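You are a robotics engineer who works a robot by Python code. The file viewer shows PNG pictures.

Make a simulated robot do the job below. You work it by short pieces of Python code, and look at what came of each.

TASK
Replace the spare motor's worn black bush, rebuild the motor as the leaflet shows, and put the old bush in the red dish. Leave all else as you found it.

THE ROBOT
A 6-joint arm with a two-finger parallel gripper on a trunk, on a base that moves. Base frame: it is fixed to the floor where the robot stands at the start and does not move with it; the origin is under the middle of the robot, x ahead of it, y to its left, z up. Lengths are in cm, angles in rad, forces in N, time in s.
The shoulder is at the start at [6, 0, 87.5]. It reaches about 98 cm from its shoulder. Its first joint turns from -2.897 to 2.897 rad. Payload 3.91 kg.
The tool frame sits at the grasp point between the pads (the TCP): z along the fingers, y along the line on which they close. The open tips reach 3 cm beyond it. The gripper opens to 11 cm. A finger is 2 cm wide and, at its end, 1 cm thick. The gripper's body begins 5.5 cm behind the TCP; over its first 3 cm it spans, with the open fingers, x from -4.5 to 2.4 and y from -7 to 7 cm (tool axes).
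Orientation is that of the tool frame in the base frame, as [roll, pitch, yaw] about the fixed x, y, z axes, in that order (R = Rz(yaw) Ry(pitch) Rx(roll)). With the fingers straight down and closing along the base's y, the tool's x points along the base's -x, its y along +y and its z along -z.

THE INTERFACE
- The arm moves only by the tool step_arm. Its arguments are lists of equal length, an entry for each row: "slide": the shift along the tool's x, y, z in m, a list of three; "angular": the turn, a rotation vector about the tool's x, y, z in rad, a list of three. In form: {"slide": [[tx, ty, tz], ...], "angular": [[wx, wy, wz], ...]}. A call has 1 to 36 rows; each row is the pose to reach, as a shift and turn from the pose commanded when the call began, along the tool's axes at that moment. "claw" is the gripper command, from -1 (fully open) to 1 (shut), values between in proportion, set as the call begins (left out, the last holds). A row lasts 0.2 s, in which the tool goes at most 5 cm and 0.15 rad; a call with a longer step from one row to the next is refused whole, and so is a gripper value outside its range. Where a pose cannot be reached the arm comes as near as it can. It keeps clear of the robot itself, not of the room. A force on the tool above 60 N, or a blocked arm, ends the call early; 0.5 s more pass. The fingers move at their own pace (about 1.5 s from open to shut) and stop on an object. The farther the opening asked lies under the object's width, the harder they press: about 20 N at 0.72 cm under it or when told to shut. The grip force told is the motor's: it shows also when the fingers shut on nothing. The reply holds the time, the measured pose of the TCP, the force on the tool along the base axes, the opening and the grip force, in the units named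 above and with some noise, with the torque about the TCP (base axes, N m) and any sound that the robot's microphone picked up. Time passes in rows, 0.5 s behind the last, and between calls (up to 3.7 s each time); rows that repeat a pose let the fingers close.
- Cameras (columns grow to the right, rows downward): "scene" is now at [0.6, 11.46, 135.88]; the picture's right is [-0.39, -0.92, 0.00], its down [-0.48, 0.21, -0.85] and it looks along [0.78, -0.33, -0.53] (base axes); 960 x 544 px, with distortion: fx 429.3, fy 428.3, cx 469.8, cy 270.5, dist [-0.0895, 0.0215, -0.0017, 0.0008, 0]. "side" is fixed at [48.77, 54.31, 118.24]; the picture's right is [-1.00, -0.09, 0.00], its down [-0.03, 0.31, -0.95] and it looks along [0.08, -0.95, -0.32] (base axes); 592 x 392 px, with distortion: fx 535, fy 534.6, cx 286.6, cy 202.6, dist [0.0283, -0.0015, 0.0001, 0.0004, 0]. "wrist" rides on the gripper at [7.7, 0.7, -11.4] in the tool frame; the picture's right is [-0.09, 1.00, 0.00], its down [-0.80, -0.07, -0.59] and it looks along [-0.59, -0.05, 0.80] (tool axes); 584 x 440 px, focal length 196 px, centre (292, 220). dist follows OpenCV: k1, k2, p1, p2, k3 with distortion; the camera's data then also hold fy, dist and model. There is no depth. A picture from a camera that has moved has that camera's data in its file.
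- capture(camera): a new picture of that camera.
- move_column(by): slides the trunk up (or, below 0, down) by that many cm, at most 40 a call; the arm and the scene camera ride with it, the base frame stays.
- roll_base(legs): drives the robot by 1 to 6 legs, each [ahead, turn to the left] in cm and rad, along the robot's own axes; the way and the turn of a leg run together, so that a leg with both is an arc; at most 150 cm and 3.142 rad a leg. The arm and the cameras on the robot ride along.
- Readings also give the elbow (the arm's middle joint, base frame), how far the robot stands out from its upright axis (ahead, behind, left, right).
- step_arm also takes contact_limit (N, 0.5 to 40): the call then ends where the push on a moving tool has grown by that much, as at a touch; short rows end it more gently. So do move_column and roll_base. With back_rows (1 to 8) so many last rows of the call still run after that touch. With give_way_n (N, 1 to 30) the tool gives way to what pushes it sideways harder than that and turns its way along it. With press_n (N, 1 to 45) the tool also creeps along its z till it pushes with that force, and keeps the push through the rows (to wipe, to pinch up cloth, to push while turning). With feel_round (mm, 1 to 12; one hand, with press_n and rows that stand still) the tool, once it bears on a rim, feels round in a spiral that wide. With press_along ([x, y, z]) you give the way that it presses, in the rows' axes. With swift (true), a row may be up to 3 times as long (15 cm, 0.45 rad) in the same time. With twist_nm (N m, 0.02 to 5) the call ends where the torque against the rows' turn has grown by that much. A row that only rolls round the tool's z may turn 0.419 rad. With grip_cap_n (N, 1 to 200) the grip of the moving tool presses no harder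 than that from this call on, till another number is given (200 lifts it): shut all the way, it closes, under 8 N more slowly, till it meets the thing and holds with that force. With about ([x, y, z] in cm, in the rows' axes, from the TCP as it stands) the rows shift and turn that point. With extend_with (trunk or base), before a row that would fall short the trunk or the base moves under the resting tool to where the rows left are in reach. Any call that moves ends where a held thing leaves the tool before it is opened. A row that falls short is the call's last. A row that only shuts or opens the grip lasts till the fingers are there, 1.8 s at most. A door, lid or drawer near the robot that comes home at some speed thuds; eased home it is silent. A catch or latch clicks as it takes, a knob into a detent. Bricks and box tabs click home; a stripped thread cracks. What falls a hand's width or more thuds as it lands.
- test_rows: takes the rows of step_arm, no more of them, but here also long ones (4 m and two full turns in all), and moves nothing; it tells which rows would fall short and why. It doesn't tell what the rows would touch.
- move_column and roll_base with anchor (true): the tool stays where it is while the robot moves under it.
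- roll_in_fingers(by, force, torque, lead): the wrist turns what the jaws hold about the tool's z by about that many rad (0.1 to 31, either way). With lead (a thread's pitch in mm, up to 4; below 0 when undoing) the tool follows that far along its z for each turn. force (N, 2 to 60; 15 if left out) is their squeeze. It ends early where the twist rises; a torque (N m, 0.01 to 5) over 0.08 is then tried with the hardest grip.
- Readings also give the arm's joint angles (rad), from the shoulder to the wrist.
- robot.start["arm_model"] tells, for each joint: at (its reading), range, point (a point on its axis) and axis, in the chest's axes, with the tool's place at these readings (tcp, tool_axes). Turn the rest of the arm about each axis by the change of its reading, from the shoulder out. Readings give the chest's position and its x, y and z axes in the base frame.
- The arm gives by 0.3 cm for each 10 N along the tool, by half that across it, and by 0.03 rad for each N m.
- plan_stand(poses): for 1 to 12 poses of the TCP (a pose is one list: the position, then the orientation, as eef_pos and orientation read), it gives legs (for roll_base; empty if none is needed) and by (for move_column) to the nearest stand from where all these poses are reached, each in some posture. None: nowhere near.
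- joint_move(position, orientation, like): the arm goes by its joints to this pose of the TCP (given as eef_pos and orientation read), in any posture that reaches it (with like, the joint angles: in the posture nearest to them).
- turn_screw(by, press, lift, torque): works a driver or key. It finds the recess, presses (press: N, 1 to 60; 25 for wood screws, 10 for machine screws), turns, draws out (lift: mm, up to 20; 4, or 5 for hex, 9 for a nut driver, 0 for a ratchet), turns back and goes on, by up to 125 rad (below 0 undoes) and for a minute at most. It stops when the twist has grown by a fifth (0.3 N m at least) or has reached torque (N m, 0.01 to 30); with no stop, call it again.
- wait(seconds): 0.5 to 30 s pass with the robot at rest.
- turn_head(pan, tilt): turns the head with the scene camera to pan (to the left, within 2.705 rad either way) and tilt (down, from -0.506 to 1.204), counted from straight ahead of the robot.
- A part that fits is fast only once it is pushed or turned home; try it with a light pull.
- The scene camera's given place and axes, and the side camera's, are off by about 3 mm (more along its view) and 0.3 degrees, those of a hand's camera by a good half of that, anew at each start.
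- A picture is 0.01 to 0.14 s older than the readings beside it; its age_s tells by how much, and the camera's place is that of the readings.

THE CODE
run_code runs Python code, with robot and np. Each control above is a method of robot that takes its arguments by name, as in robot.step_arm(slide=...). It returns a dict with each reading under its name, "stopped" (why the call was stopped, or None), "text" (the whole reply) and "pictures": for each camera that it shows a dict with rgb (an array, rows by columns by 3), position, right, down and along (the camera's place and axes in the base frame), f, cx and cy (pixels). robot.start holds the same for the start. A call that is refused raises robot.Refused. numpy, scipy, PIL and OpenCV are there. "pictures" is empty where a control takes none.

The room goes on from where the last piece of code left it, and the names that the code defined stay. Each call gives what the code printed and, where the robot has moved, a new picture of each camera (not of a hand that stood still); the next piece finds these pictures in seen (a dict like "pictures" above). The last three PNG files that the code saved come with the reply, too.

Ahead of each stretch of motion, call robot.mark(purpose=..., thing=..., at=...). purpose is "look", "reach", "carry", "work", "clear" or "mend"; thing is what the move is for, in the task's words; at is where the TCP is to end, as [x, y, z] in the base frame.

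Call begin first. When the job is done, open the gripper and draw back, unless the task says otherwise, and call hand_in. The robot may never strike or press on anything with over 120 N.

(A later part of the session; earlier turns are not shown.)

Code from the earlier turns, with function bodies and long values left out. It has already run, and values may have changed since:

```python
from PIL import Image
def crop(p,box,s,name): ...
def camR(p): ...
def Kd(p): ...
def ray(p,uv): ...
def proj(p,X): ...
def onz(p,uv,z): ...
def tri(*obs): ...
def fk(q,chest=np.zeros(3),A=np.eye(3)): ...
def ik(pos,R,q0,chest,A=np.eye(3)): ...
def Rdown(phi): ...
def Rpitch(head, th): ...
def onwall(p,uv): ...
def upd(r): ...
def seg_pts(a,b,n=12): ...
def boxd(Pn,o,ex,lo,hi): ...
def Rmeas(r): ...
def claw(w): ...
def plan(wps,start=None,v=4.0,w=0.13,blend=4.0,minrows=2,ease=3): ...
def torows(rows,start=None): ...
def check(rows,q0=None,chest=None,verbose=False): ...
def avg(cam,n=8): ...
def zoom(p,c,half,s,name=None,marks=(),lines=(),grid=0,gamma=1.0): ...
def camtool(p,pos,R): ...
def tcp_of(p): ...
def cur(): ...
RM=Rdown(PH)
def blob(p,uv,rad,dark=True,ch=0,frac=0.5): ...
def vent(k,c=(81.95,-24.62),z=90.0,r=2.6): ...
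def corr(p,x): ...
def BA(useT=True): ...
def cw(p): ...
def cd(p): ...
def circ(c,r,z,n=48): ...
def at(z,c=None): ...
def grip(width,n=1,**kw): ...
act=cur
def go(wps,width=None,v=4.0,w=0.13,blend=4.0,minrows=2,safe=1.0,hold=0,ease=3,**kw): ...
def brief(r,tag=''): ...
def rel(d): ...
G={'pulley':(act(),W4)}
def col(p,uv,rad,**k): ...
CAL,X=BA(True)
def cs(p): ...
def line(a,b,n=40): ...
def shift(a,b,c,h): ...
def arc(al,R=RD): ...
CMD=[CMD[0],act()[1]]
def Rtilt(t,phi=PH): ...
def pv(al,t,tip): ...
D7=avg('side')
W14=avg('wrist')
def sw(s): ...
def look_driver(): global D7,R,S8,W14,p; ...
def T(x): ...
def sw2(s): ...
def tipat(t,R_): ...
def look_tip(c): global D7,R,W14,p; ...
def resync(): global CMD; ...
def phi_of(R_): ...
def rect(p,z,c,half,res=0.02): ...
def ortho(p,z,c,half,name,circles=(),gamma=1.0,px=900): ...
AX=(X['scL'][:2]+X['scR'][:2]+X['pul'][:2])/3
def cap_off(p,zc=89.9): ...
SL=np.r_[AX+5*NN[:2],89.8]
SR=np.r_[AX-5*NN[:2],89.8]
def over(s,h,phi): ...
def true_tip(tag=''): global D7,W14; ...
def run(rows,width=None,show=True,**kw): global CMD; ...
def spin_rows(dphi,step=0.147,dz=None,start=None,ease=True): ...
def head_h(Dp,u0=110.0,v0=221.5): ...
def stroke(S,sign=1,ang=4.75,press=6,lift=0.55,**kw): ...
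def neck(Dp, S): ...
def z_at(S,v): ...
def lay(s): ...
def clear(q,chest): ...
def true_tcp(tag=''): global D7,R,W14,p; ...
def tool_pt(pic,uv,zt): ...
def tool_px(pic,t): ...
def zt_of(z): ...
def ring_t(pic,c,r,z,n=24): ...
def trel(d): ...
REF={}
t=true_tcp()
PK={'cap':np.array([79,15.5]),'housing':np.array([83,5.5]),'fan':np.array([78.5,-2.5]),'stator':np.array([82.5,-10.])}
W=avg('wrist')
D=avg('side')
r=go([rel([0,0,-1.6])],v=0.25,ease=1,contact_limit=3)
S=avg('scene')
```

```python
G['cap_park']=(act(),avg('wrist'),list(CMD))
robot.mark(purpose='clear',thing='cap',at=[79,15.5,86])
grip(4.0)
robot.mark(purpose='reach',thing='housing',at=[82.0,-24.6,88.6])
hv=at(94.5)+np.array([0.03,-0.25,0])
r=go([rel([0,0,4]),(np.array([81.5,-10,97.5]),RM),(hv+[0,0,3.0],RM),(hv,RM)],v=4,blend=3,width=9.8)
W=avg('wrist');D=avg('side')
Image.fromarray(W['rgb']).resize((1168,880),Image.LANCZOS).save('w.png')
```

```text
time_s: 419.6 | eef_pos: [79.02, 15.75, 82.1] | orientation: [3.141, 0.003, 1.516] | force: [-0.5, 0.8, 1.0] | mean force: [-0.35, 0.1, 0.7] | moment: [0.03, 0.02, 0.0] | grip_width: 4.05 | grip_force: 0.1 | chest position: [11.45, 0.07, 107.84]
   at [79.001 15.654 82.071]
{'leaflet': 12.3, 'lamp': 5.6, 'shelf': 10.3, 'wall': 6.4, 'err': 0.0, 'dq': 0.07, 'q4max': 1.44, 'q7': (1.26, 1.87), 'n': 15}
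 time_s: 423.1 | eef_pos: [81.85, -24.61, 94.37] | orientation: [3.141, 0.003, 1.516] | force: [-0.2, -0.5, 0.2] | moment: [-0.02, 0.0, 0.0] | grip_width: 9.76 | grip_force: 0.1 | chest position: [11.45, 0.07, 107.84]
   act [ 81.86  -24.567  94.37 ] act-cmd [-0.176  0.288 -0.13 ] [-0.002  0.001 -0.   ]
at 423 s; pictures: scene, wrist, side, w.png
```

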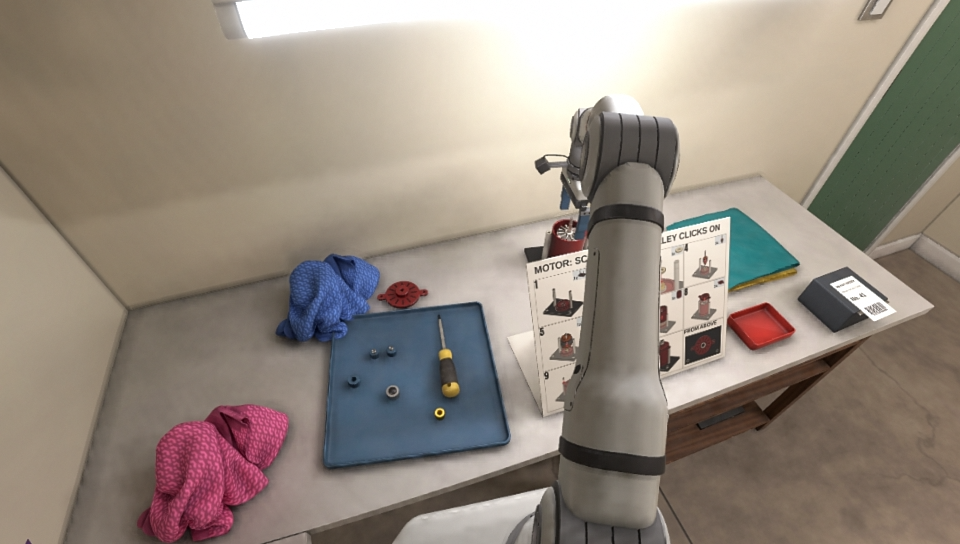

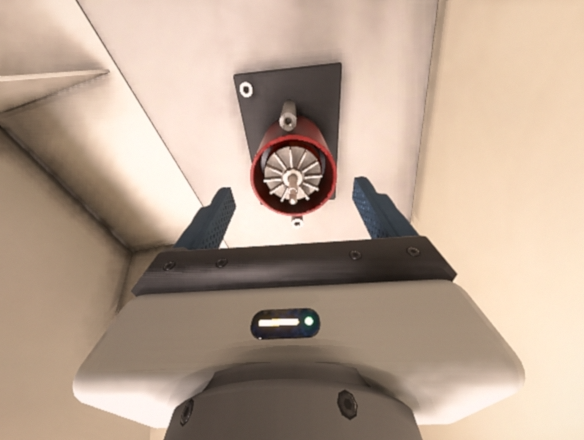

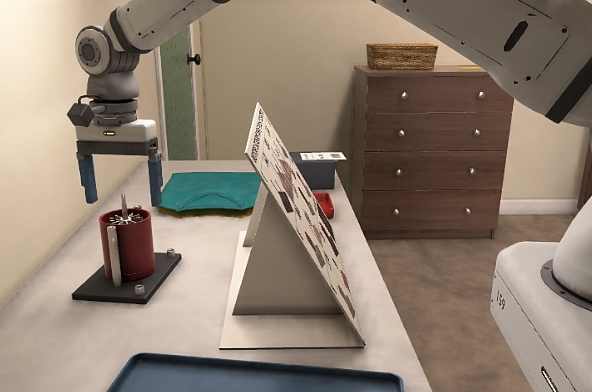

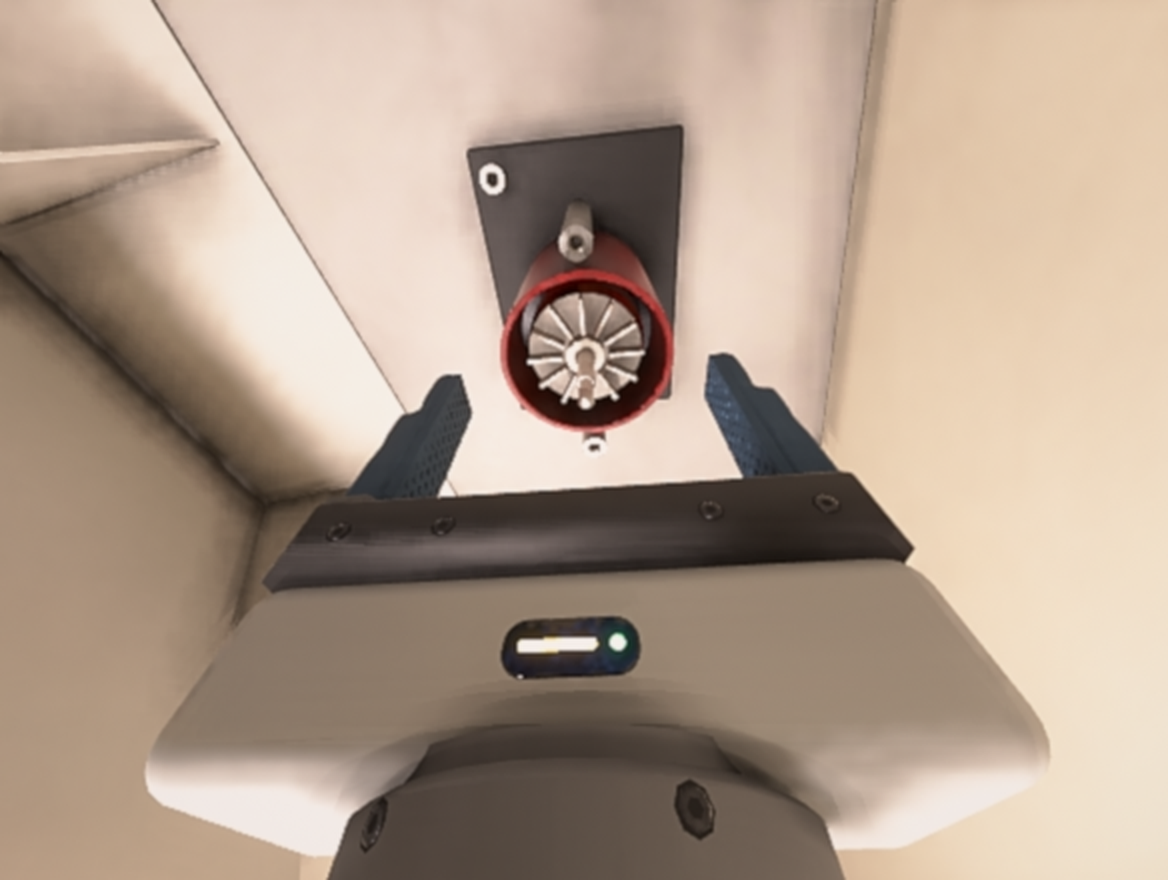

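```python
from scipy.optimize import minimize
def ring_fit(pic,P,r0,r1,rout=None,sg=0.05,sign=1,ch=None,calib=cw):
    """bright ring r0..r1 about P (height P[2]); returns apparent xy offset and correlation"""
    rout=rout or r1+0.3
    im,Xg,Yg=rect(calib(pic),P[2],P[:2],rout+0.7,0.025);I=im.mean(2) if ch is None else im@np.array(ch,float)
    S=lambda t:1/(1+np.exp(np.clip(-t/sg,-30,30)))
    def sc(d):
        rr=np.hypot(Xg-P[0]-d[0],Yg-P[1]-d[1]);w=S(rout-rr);Tm=S(rr-r0)*S(r1-rr) if r0>0 else S(r1-rr)
        a=Tm-(Tm*w).sum()/w.sum();b=I-(I*w).sum()/w.sum()
        return -sign*(w*a*b).sum()/np.sqrt((w*a*a).sum()*(w*b*b).sum())
    g=[(sc((a,b)),a,b) for a in np.arange(-.45,.46,.15) for b in np.arange(-.45,.46,.15)];_,a,b=min(g)
    s=minimize(sc,[a,b],method='Nelder-Mead',options=dict(initial_simplex=[[a,b],[a+.08,b],[a,b+.08]],xatol=2e-3,fatol=1e-5))
    return s.x,round(-s.fun,3)
SK=np.array(X['sockL'],float)
for k in ('full','capgrip'):
    Wk,Dk,tk=REF[k];o,s=cap_off(Wk);print(k,o,ring_fit(Wk,SK,0.3,0.72))
for k in ('scR','scR_out'):
    Wk=G[k][1];o,s=cap_off(Wk);print(k,o,ring_fit(Wk,SK,0.3,0.72))
print('now',ring_fit(W,SK,0.3,0.72))
print('postL',ring_fit(W,np.r_[SL[:2],89.0],0,0.24,0.5,sign=-1),'postR',ring_fit(W,np.r_[SR[:2],89.0],0,0.24,0.5,sign=-1))
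print('housing',ring_fit(W,at(89.05),3.6,3.95,4.2,ch=[1,-1,0]))
ortho(cw(W),89.05,AX,6.5,'o.png',circles=[(AX,3.95),(AX,3.6),(SL,0.2),(SR,0.2)])
```

```text
full [-0.003  0.064  0.   ] (array([ 0.004, -0.014]), np.float64(0.965))
capgrip [-0.124  0.12   0.002] (array([-0.159,  0.068]), np.float64(0.951))
scR [-0.067  0.06   0.001] (array([-0.097,  0.057]), np.float64(0.943))
scR_out [-0.002  0.08   0.001] (array([-0.018,  0.092]), np.float64(0.96))
now (array([-0.096,  0.054]), np.float64(0.969))
postL (array([-0.06 ,  0.063]), np.float64(0.842)) postR (array([-0.065,  0.028]), np.float64(0.963))
housing (array([-0.032,  0.101]), np.float64(0.925))
at 423 s; pictures: o.png
```

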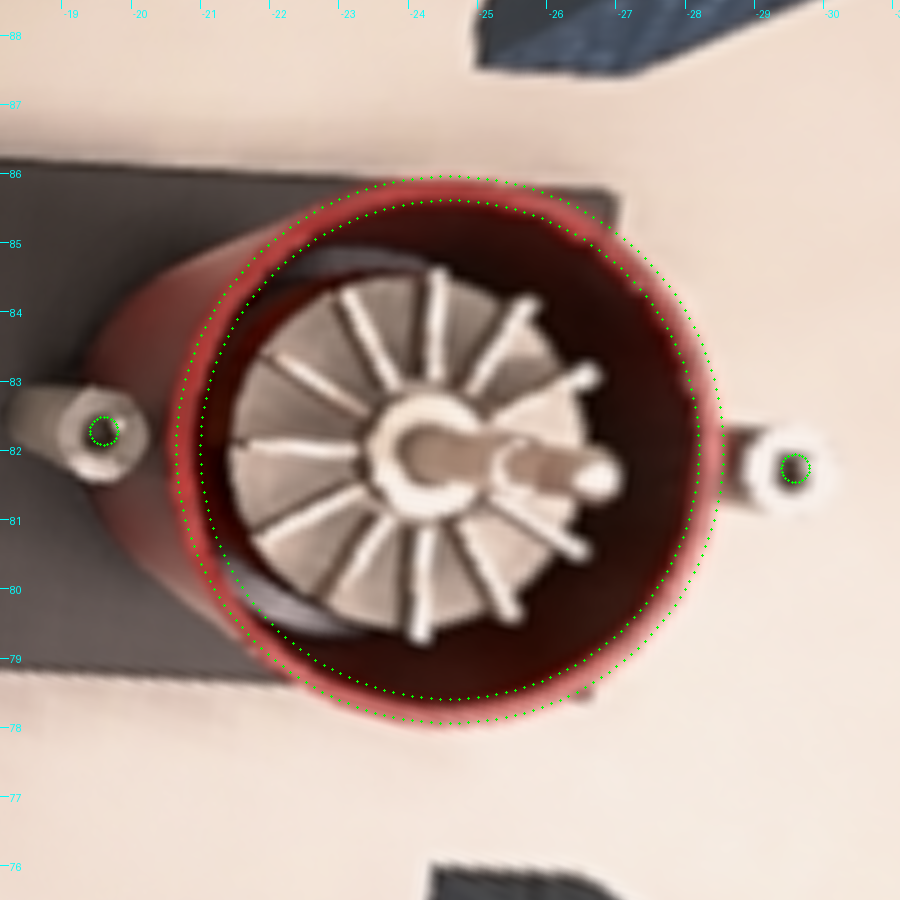

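```python
def loc(tag='',post=False):
    global W,D
    W=avg('wrist');D=avg('side');p,R=act();o,s=ring_fit(W,SK,0.3,0.72);o=o+[0.02,0.03]
    t=p-np.r_[o,0];print(tag,'tcp',t,'off',o,s,'cmd',CMD[0]);return t
t=loc();REF['housing_hover']=(W,D,t.copy())
r=go([rel(at(88.6)-t+[0,-0.05,0])],v=1.5,ease=2,width=9.2,contact_limit=5)
if not r['stopped']:
    r=grip(0)
t=loc()
G['housing']=(act(),W,list(CMD),t.copy());REF['housing_grip']=(W,D,t.copy())
zoom(W,(292,170),80,6,'w.png');zoom(D,(125,240),55,8,'d.png')
```

```text
tcp [ 81.936 -24.651  94.37 ] off [-0.076  0.084] 0.969 cmd [ 82.036 -24.856  94.5  ]
{'leaflet': 9.3, 'lamp': 9.4, 'shelf': 14.6, 'wall': 7.7, 'err': 0.0, 'dq': 0.02, 'q4max': 1.12, 'q7': (1.26, 1.26), 'n': 6}
 time_s: 425.9 | eef_pos: [82.17, -24.69, 88.77] | orientation: [3.141, 0.003, 1.516] | force: [-1.0, 0.3, -0.2] | moment: [0.01, 0.06, 0.0] | grip_width: 9.15 | grip_force: 0.0 | chest position: [11.45, 0.07, 107.84]
   act [ 82.196 -24.593  88.902] act-cmd [0.09  0.267 0.172] [-0.003  0.001  0.001]
 time_s: 427.0 | eef_pos: [82.11, -24.57, 88.8] | orientation: [-3.138, 0.001, 1.516] | force: [-2.7, 0.1, 0.5] | mean force: [-2.06, 0.28, 0.64] | moment: [0.03, 0.03, -0.02] | grip_width: 7.96 | grip_force: 20.1 | chest position: [11.42, 0.08, 107.84]
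   at [ 81.883 -24.737  88.772]
 tcp [ 82.067 -24.684  88.772] off [-0.184 -0.052] 0.926 cmd [ 82.106 -24.86   88.73 ]
w.png origin 212 90 scale 6
d.png origin 70 185 scale 8
at 427 s; pictures: scene, wrist, side, w.png, d.png
```

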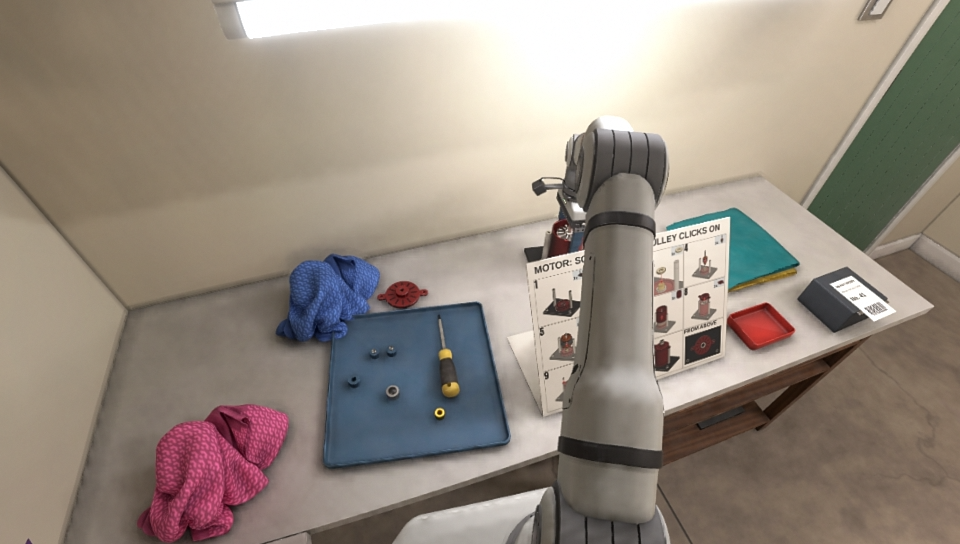

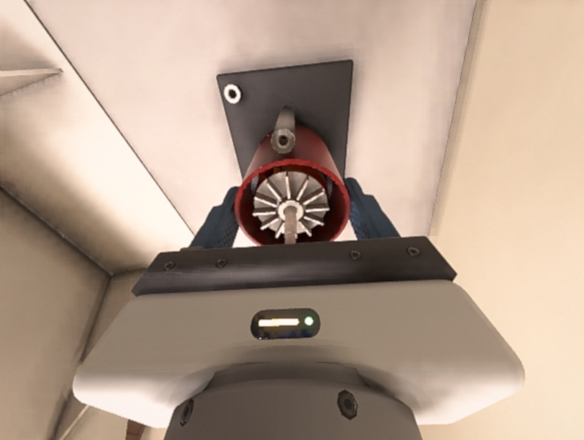

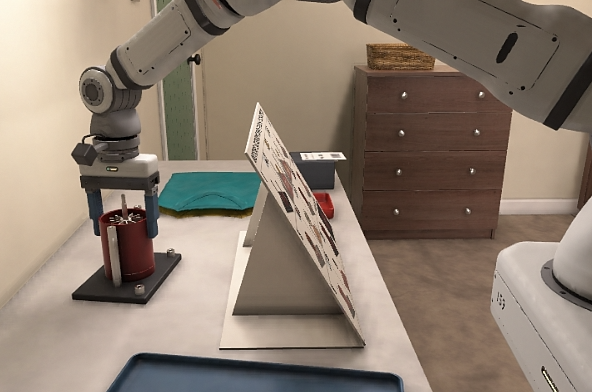

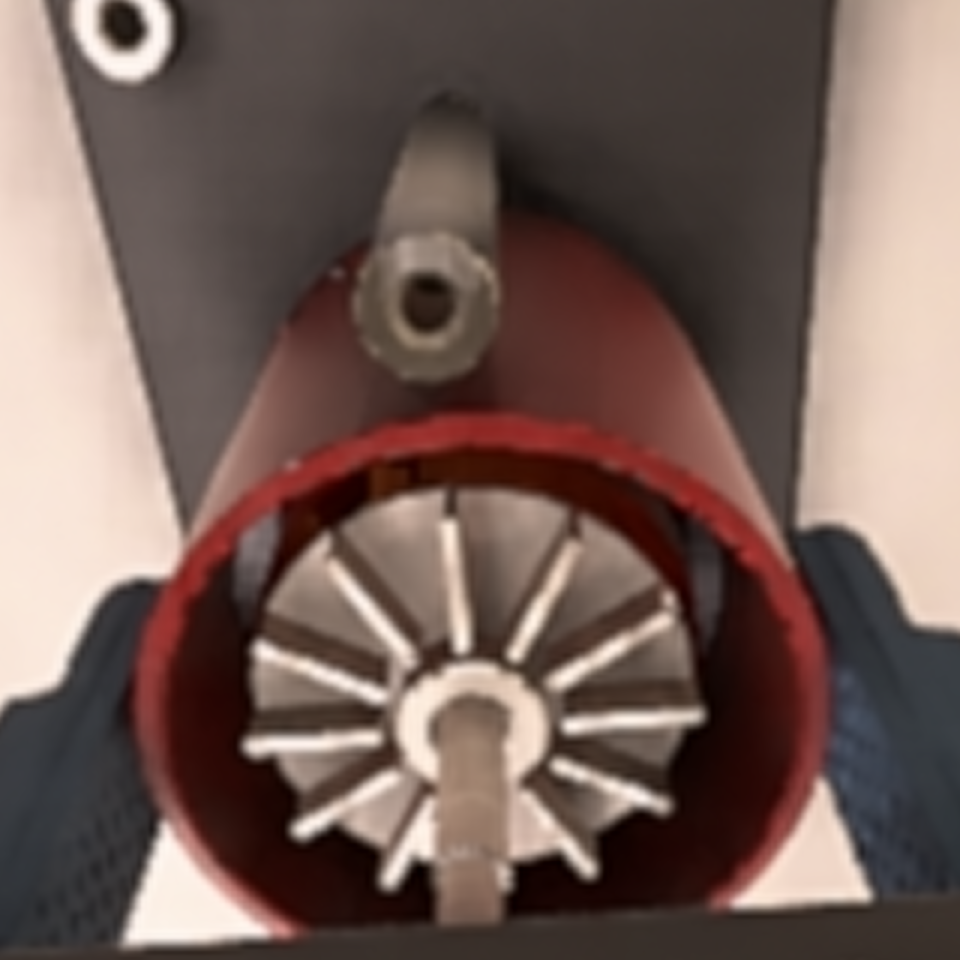

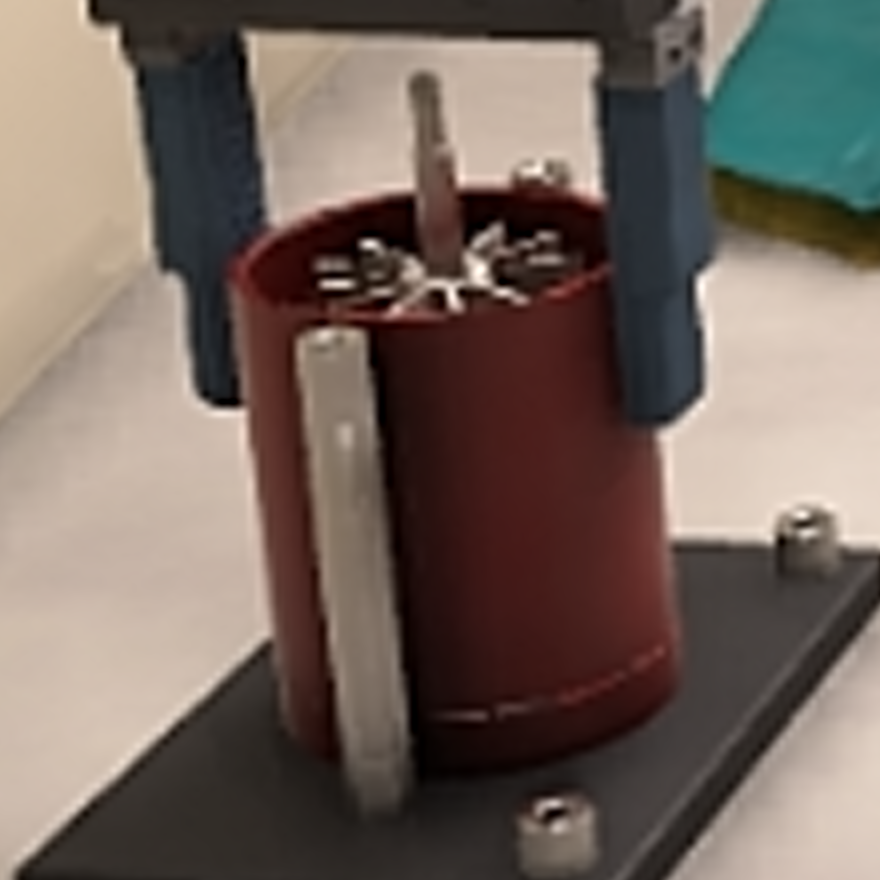

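```python
robot.mark(purpose='carry',thing='housing',at=[83,5.5,86.5])
r=go([rel([-0.12,0.03,0.4]),rel([-0.12,0.03,4.0])],v=0.6,ease=2,blend=0.2,contact_limit=9)
t=loc()
zoom(W,(292,170),80,6,'w.png');zoom(D,(125,240),55,8,'d.png',grid=10)
REF['housing_up4']=(W,D,t.copy())
```

```text
{'leaflet': 9.4, 'lamp': 9.7, 'shelf': 14.9, 'wall': 7.8, 'err': 0.0, 'dq': 0.01, 'q4max': 1.12, 'q7': (1.26, 1.26), 'n': 9}
 time_s: 429.4 | eef_pos: [81.93, -24.45, 92.7] | orientation: [-3.14, 0.003, 1.516] | force: [0.2, 0.6, -1.6] | moment: [-0.01, -0.01, -0.05] | grip_width: 7.96 | grip_force: 19.8 | chest position: [11.46, 0.07, 107.84]
   act [ 81.842 -24.446  92.711] act-cmd [-0.144  0.384 -0.019] [-0.002  0.003  0.   ]
 tcp [ 82.017 -24.636  92.711] off [-0.175  0.19 ] 0.954 cmd [ 81.986 -24.83   92.73 ]
w.png origin 212 90 scale 6
d.png origin 70 185 scale 8
at 429 s; pictures: scene, wrist, side, w.png, d.png
```

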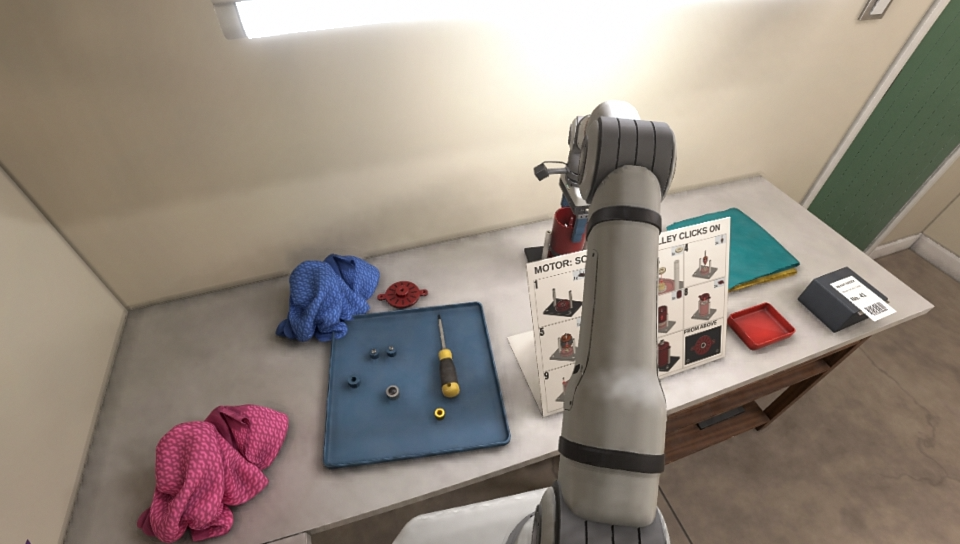

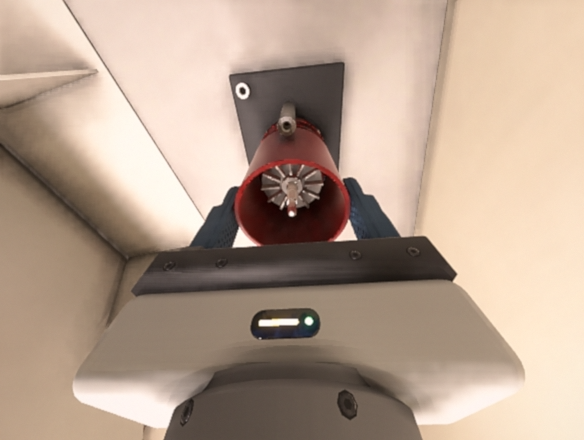

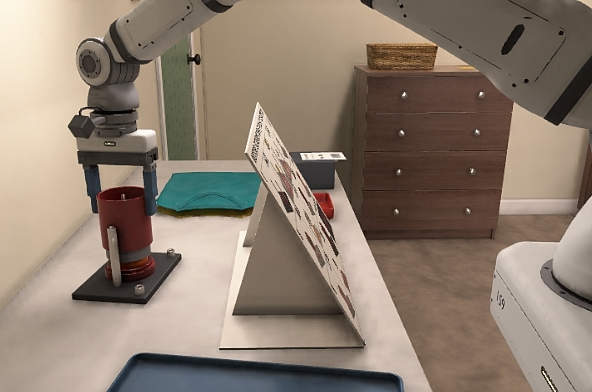

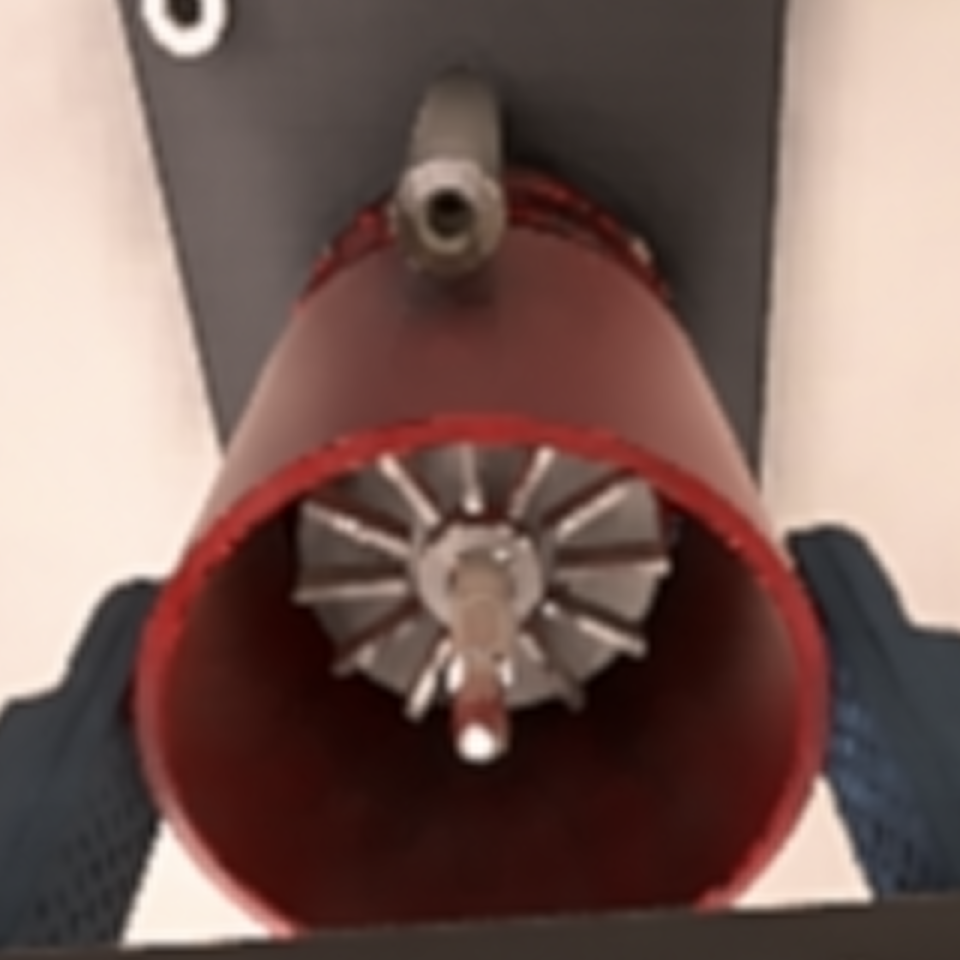

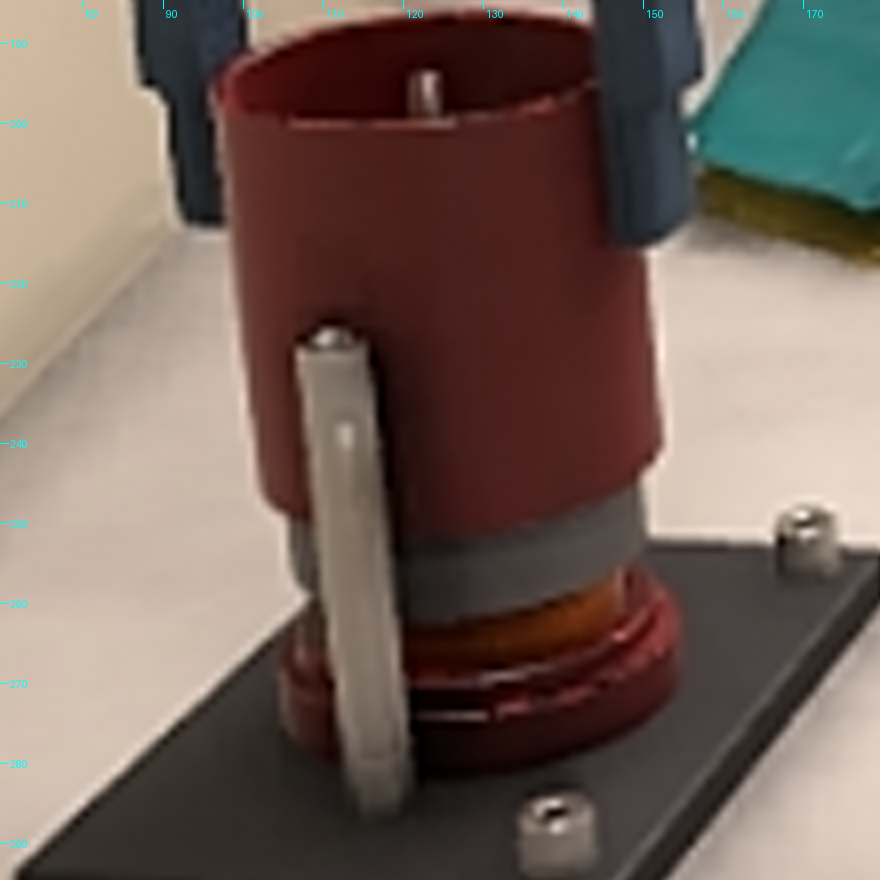

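```python
r=go([rel([0,0,10.0])],v=1.5,ease=2,contact_limit=8)
assert not r['stopped']
t=loc();REF['housing_up']=(W,D,t.copy())
zoom(W,(292,160),80,6,'w.png')
r=go([(np.array([82.3,-14,103.0]),RM),(at(94,PK['housing']),RM),(at(87.7,PK['housing']),RM)],v=4,blend=4)
D=avg('side');S=avg('scene');REF['nohousing']=(None,D,S)
r=go([rel([0,0,-1.8])],v=0.25,ease=1,contact_limit=3)
zoom(D,(122,240),55,8,'d.png',grid=10);zoom(S,(568,238),30,14,'s.png',grid=10)
```

```text
{'leaflet': 12.1, 'lamp': 7.6, 'shelf': 13.1, 'wall': 7.8, 'err': 0.0, 'dq': 0.03, 'q4max': 1.11, 'q7': (1.26, 1.26), 'n': 9}
 time_s: 434.0 | eef_pos: [81.92, -24.67, 102.76] | orientation: [-3.14, 0.003, 1.516] | force: [1.4, 0.3, -1.5] | moment: [0.0, 0.01, 0.0] | grip_width: 7.96 | grip_force: 19.6 | chest position: [11.48, 0.06, 107.84]
   act [ 82.003 -24.736 102.742] act-cmd [0.017 0.094 0.012] [-0.002  0.004  0.001]
 tcp [ 82.058 -24.693 102.742] off [-0.055 -0.043] 0.979 cmd [ 81.986 -24.83  102.73 ]
w.png origin 212 80 scale 6
{'leaflet': 13.7, 'lamp': 5.6, 'shelf': 10.3, 'wall': 3.5, 'err': 0.0, 'dq': 0.05, 'q4max': 1.31, 'q7': (1.27, 1.71), 'n': 13}
 time_s: 437.0 | eef_pos: [83.1, 5.98, 87.65] | orientation: [-3.14, 0.003, 1.516] | force: [-1.1, -0.2, -2.3] | moment: [0.03, -0.03, -0.03] | grip_width: 7.96 | grip_force: 20.3 | chest position: [11.47, 0.07, 107.84]
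   act [83.003  6.024 87.533] act-cmd [ 0.003  0.524 -0.167] [-0.001  0.002 -0.   ]
{'leaflet': 12.9, 'lamp': 7.1, 'shelf': 12.8, 'wall': 3.5, 'err': 0.0, 'dq': 0.0, 'q4max': 1.31, 'q7': (1.71, 1.71), 'n': 8}
 time_s: 439.2 | eef_pos: [83.11, 5.95, 86.25] | orientation: [-3.14, 0.003, 1.516] | force: [-0.1, 0.3, -0.6] | moment: [0.02, 0.0, 0.02] | grip_width: 7.96 | grip_force: 19.9 | chest position: [11.47, 0.07, 107.84] | stopped in row 8: the force on the tool changed by as much as was asked; the commanded pose now lies on the row's line, as far along as the tool got
   act [83.035  5.89  86.193] act-cmd [0.035 0.39  0.293] [-0.002  0.001  0.002]
   cmd on line [83.     5.5   86.219]
d.png origin 67 185 scale 8
s.png origin 538 208 scale 14
at 439 s; pictures: scene, wrist, side, w.png, d.png, s.png
```

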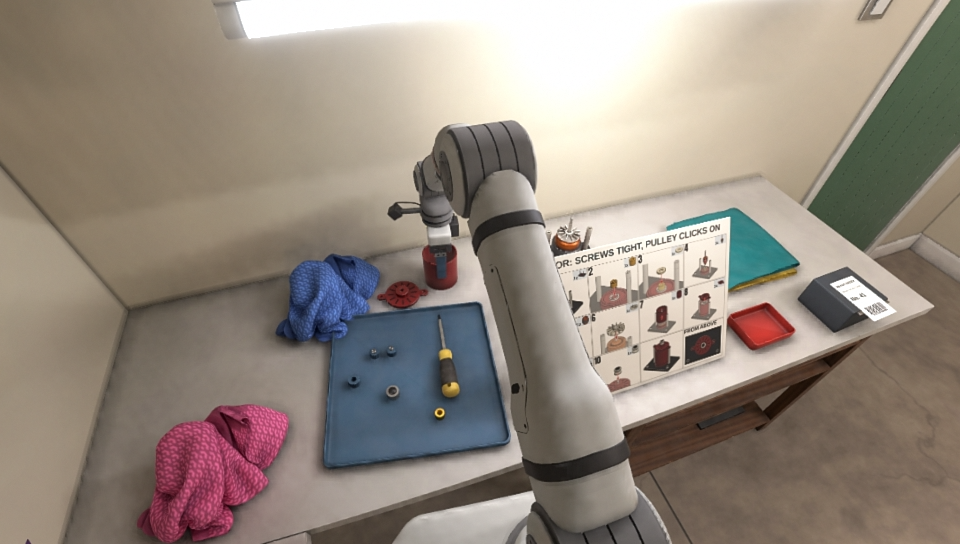

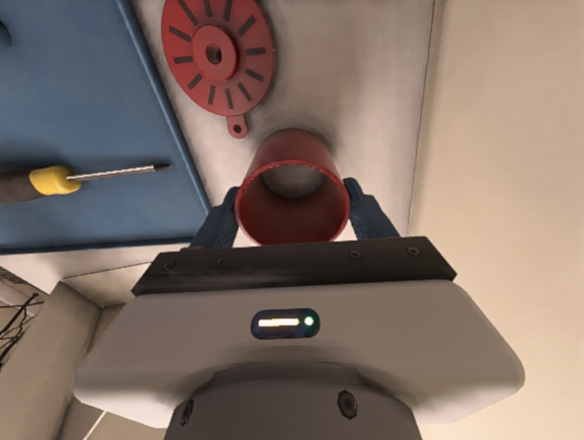

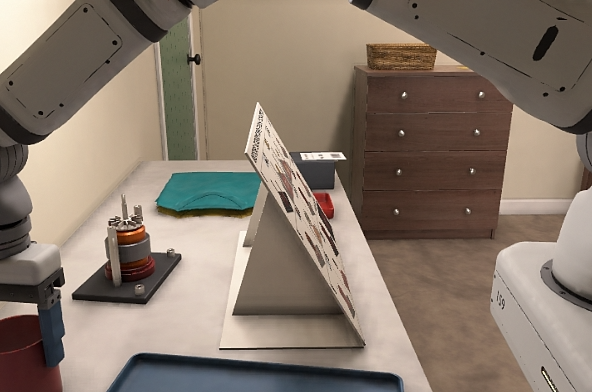

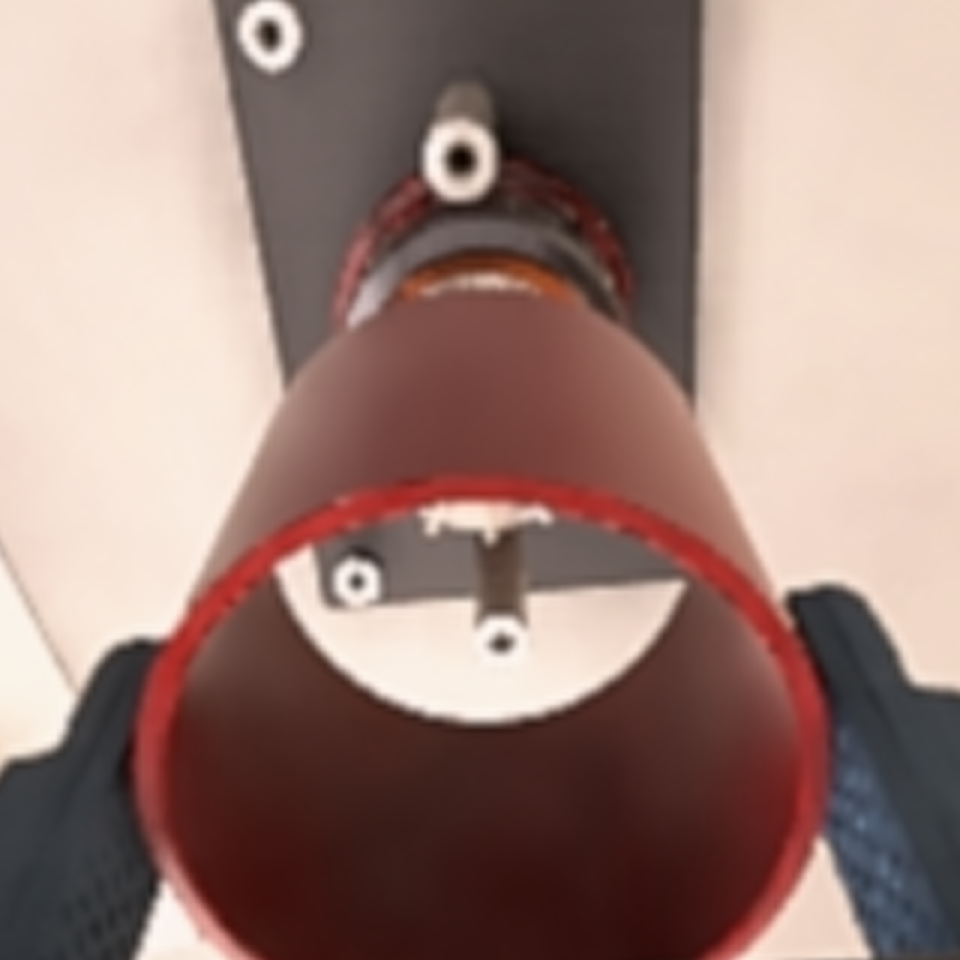

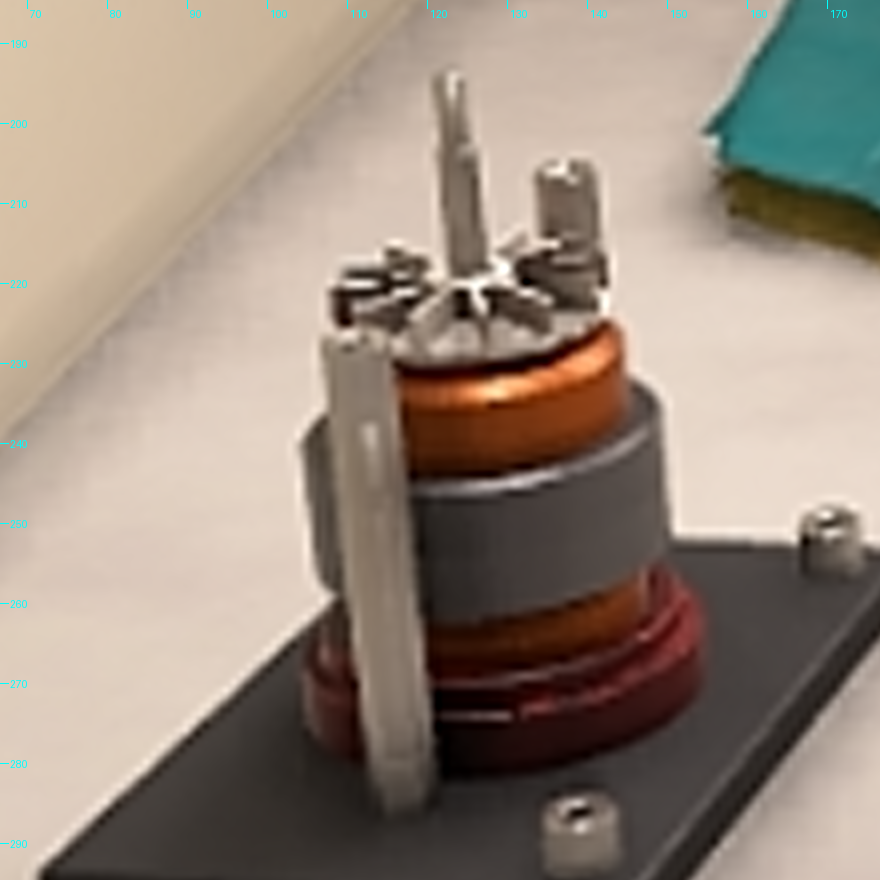

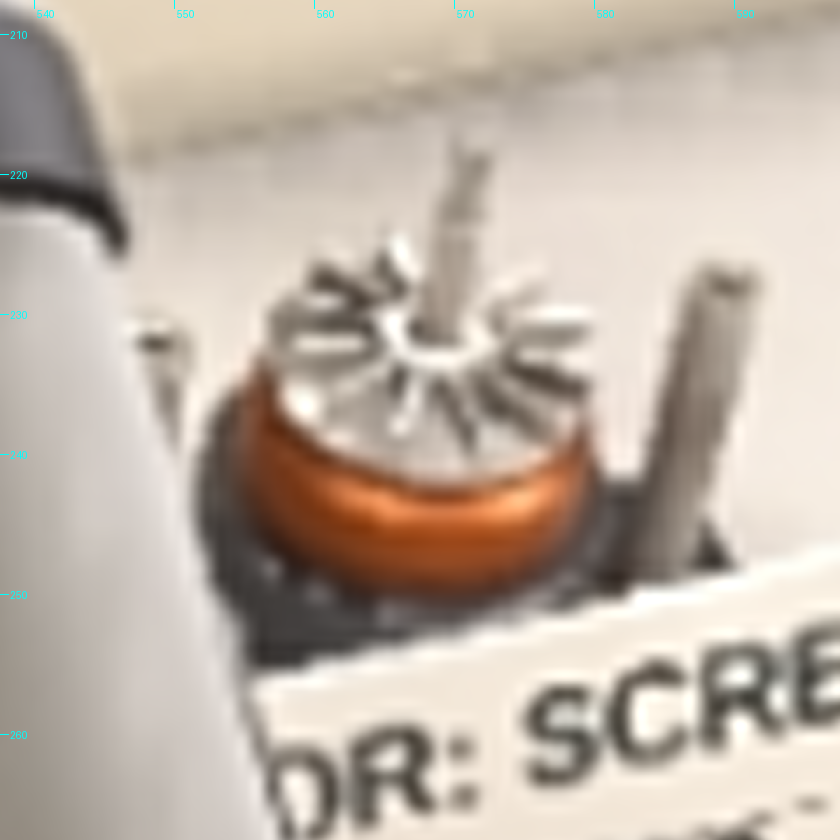

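```python
G['housing_park']=(act(),avg('wrist'),list(CMD))
D=REF['nohousing'][1]
def rings(pic,L,c=None,n=60):
    c=AX if c is None else c
    return [[proj(pic,q) for q in circ(c,r,z,n)] for r,z in L]
L=[(3.95,80.5),(3.5,82.2),(3.5,85.1),(2.95,86.7),(2.75,87.2),(2.75,88.3),(0.3,92.5),(0.4,90.7)]
zoom(D,(125,238),48,10,'d.png',grid=10,lines=rings(cd(D),L,n=40))
```

```text
d.png origin 77 190 scale 10
at 439 s; pictures: d.png
```

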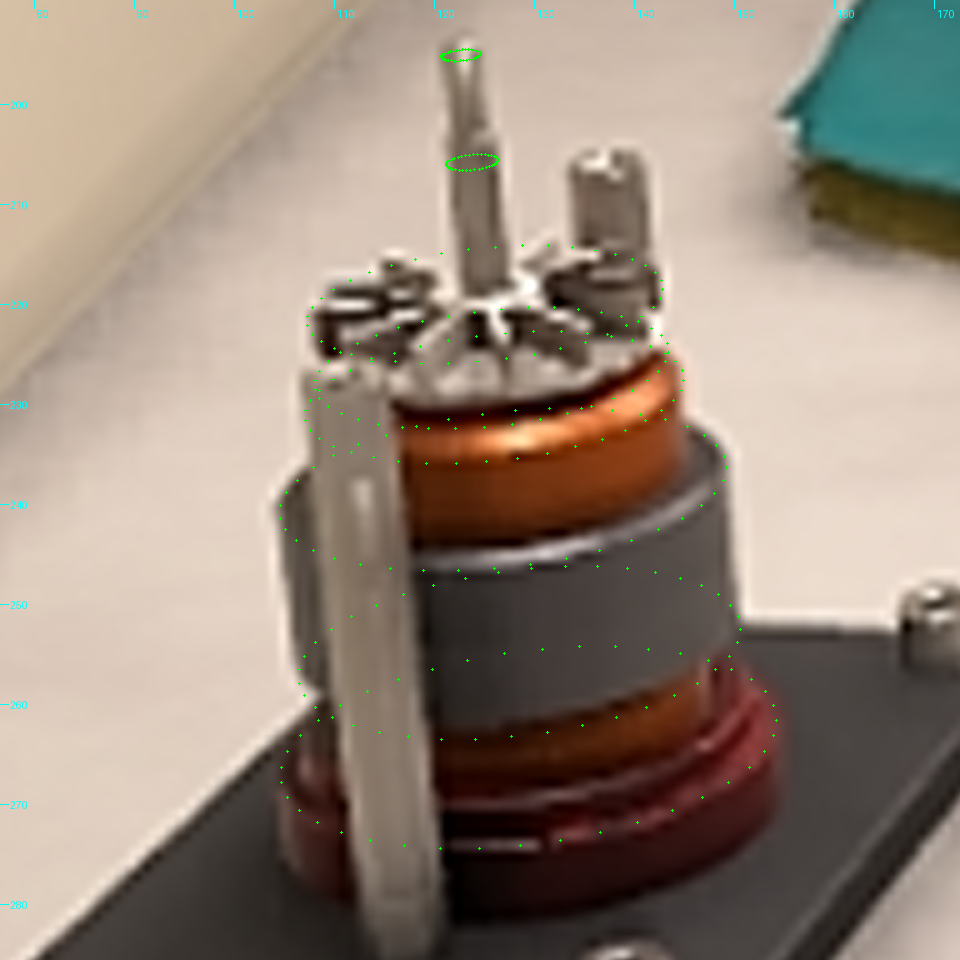

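```python
robot.mark(purpose='clear',thing='housing',at=[83,5.5,91])
grip(9.2)
robot.mark(purpose='reach',thing='fan',at=[82.0,-24.6,90.25])
hv=at(93.2)+np.array([0.0,-0.2,0])
r=go([rel([0,0,5.5]),(np.array([82.5,-9,97.]),RM),(hv+[0,0,3.8],RM),(hv,RM)],v=4,blend=2.5)
t=loc();REF['fan_hover']=(W,D,t.copy())
L=[(3.5,85.3),(2.7,87.35),(2.7,88.35),(0.95,88.4),(0.28,92.7),(0.4,91.1)]
o=act()[0]-t
zoom(W,(292,175),55,9,'w.png',grid=10,lines=rings(cw(W),L,AX+o[:2],n=40))
```

```text
time_s: 439.9 | eef_pos: [82.98, 5.8, 86.09] | orientation: [-3.139, 0.001, 1.517] | force: [0.5, -0.4, -0.7] | mean force: [0.46, 0.1, -0.27] | moment: [-0.01, -0.01, 0.0] | grip_width: 9.17 | grip_force: 0.1 | chest position: [11.46, 0.07, 107.84]
   at [82.951  5.823 86.114]
{'leaflet': 12.1, 'lamp': 5.8, 'shelf': 10.7, 'wall': 3.5, 'err': 0.0, 'dq': 0.06, 'q4max': 1.31, 'q7': (1.26, 1.71), 'n': 13}
 time_s: 442.9 | eef_pos: [81.82, -24.68, 93.28] | orientation: [-3.137, -0.001, 1.517] | force: [0.1, 0.8, 0.0] | moment: [-0.05, -0.01, 0.01] | grip_width: 9.17 | grip_force: 0.0 | chest position: [11.46, 0.07, 107.84]
   act [ 81.816 -24.852  93.261] act-cmd [-0.19  -0.046  0.061] [-0.001  0.003  0.   ]
 tcp [ 81.868 -24.788  93.261] off [-0.052 -0.064] 0.959 cmd [ 82.006 -24.806  93.2  ]
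w.png origin 237 120 scale 9
at 443 s; pictures: scene, wrist, side, w.png
```

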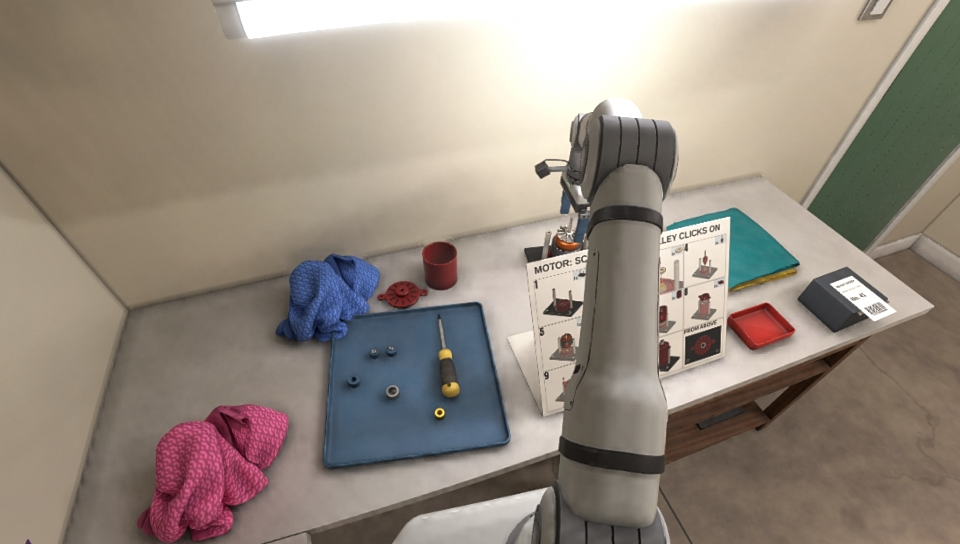

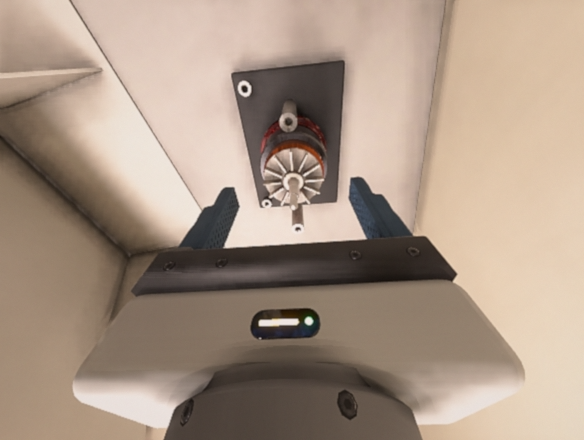

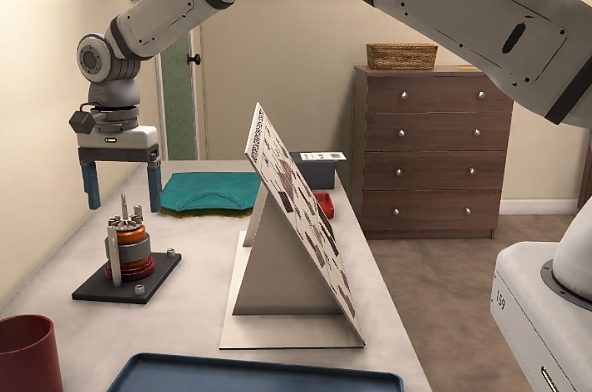

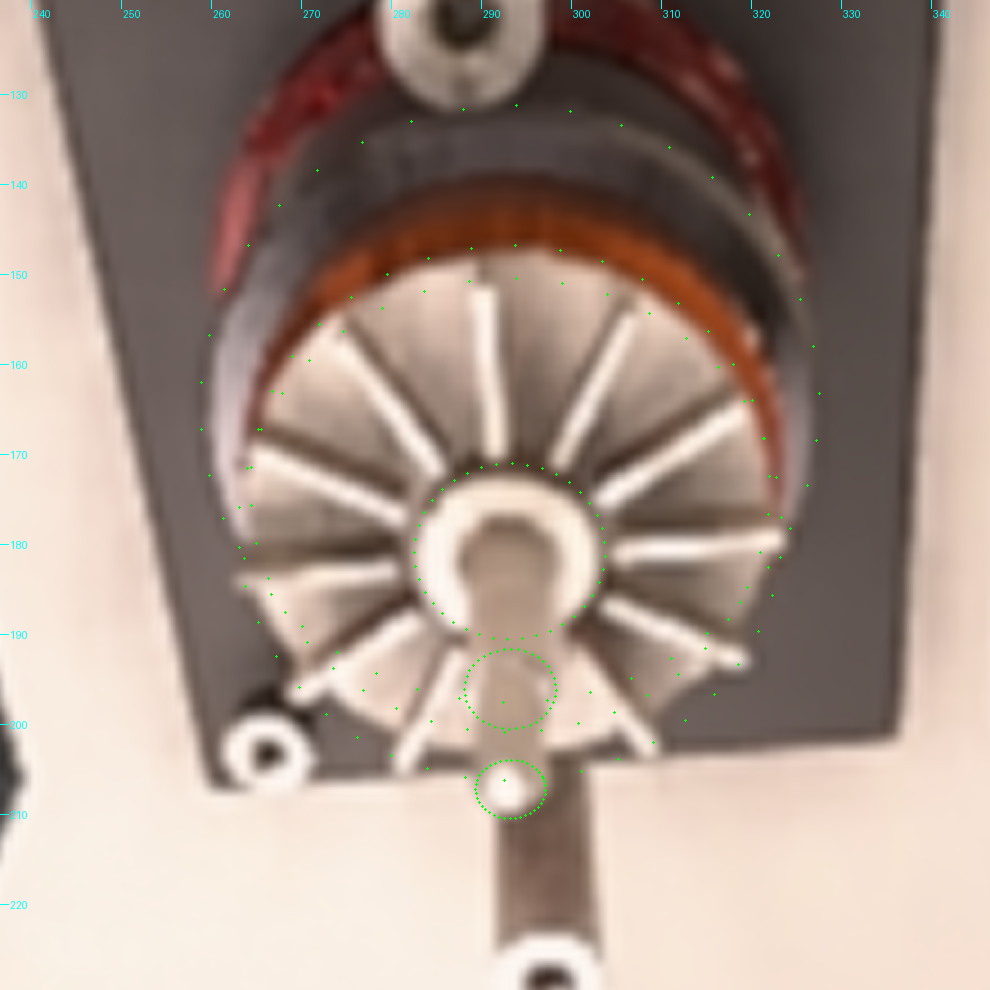

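```python
r=go([rel(at(90.27)-t)],v=1.0,ease=2,width=6.6,contact_limit=4)
t=loc()
if not r['stopped']:
    r=grip(0,grip_cap_n=10)
t=loc()
G['fan']=(act(),W,list(CMD),t.copy());REF['fan_grip']=(W,D,t.copy())
zoom(W,(292,180),60,8,'w.png');zoom(D,(125,220),40,11,'d.png',grid=10)
```

```text
{'leaflet': 10.3, 'lamp': 9.6, 'shelf': 14.8, 'wall': 7.6, 'err': 0.0, 'dq': 0.01, 'q4max': 1.12, 'q7': (1.26, 1.26), 'n': 5}
 time_s: 444.9 | eef_pos: [82.32, -24.39, 90.14] | orientation: [-3.137, -0.001, 1.517] | force: [-0.3, -0.6, -0.6] | moment: [0.03, -0.01, 0.0] | grip_width: 6.59 | grip_force: 0.1 | chest position: [11.46, 0.07, 107.84]
   act [ 82.105 -24.338  90.165] act-cmd [-0.039  0.286 -0.044] [-0.001  0.004  0.002]
 tcp [ 82.24  -24.394  90.165] off [-0.136  0.056] 0.936 cmd [ 82.144 -24.624  90.209]
 time_s: 446.0 | eef_pos: [82.05, -24.27, 90.2] | orientation: [-3.137, 0.001, 1.517] | force: [-0.9, -0.1, 0.3] | mean force: [-0.19, -0.13, 0.26] | moment: [0.01, 0.02, 0.02] | grip_width: 5.33 | grip_force: 8.9 | chest position: [11.45, 0.07, 107.84]
   at [ 82.071 -24.459  90.255]
 tcp [ 82.141 -24.369  90.255] off [-0.07 -0.09] 0.949 cmd [ 82.144 -24.624  90.209]
w.png origin 232 120 scale 8
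d.png origin 85 180 scale 11
at 446 s; pictures: scene, wrist, side, w.png, d.png
```

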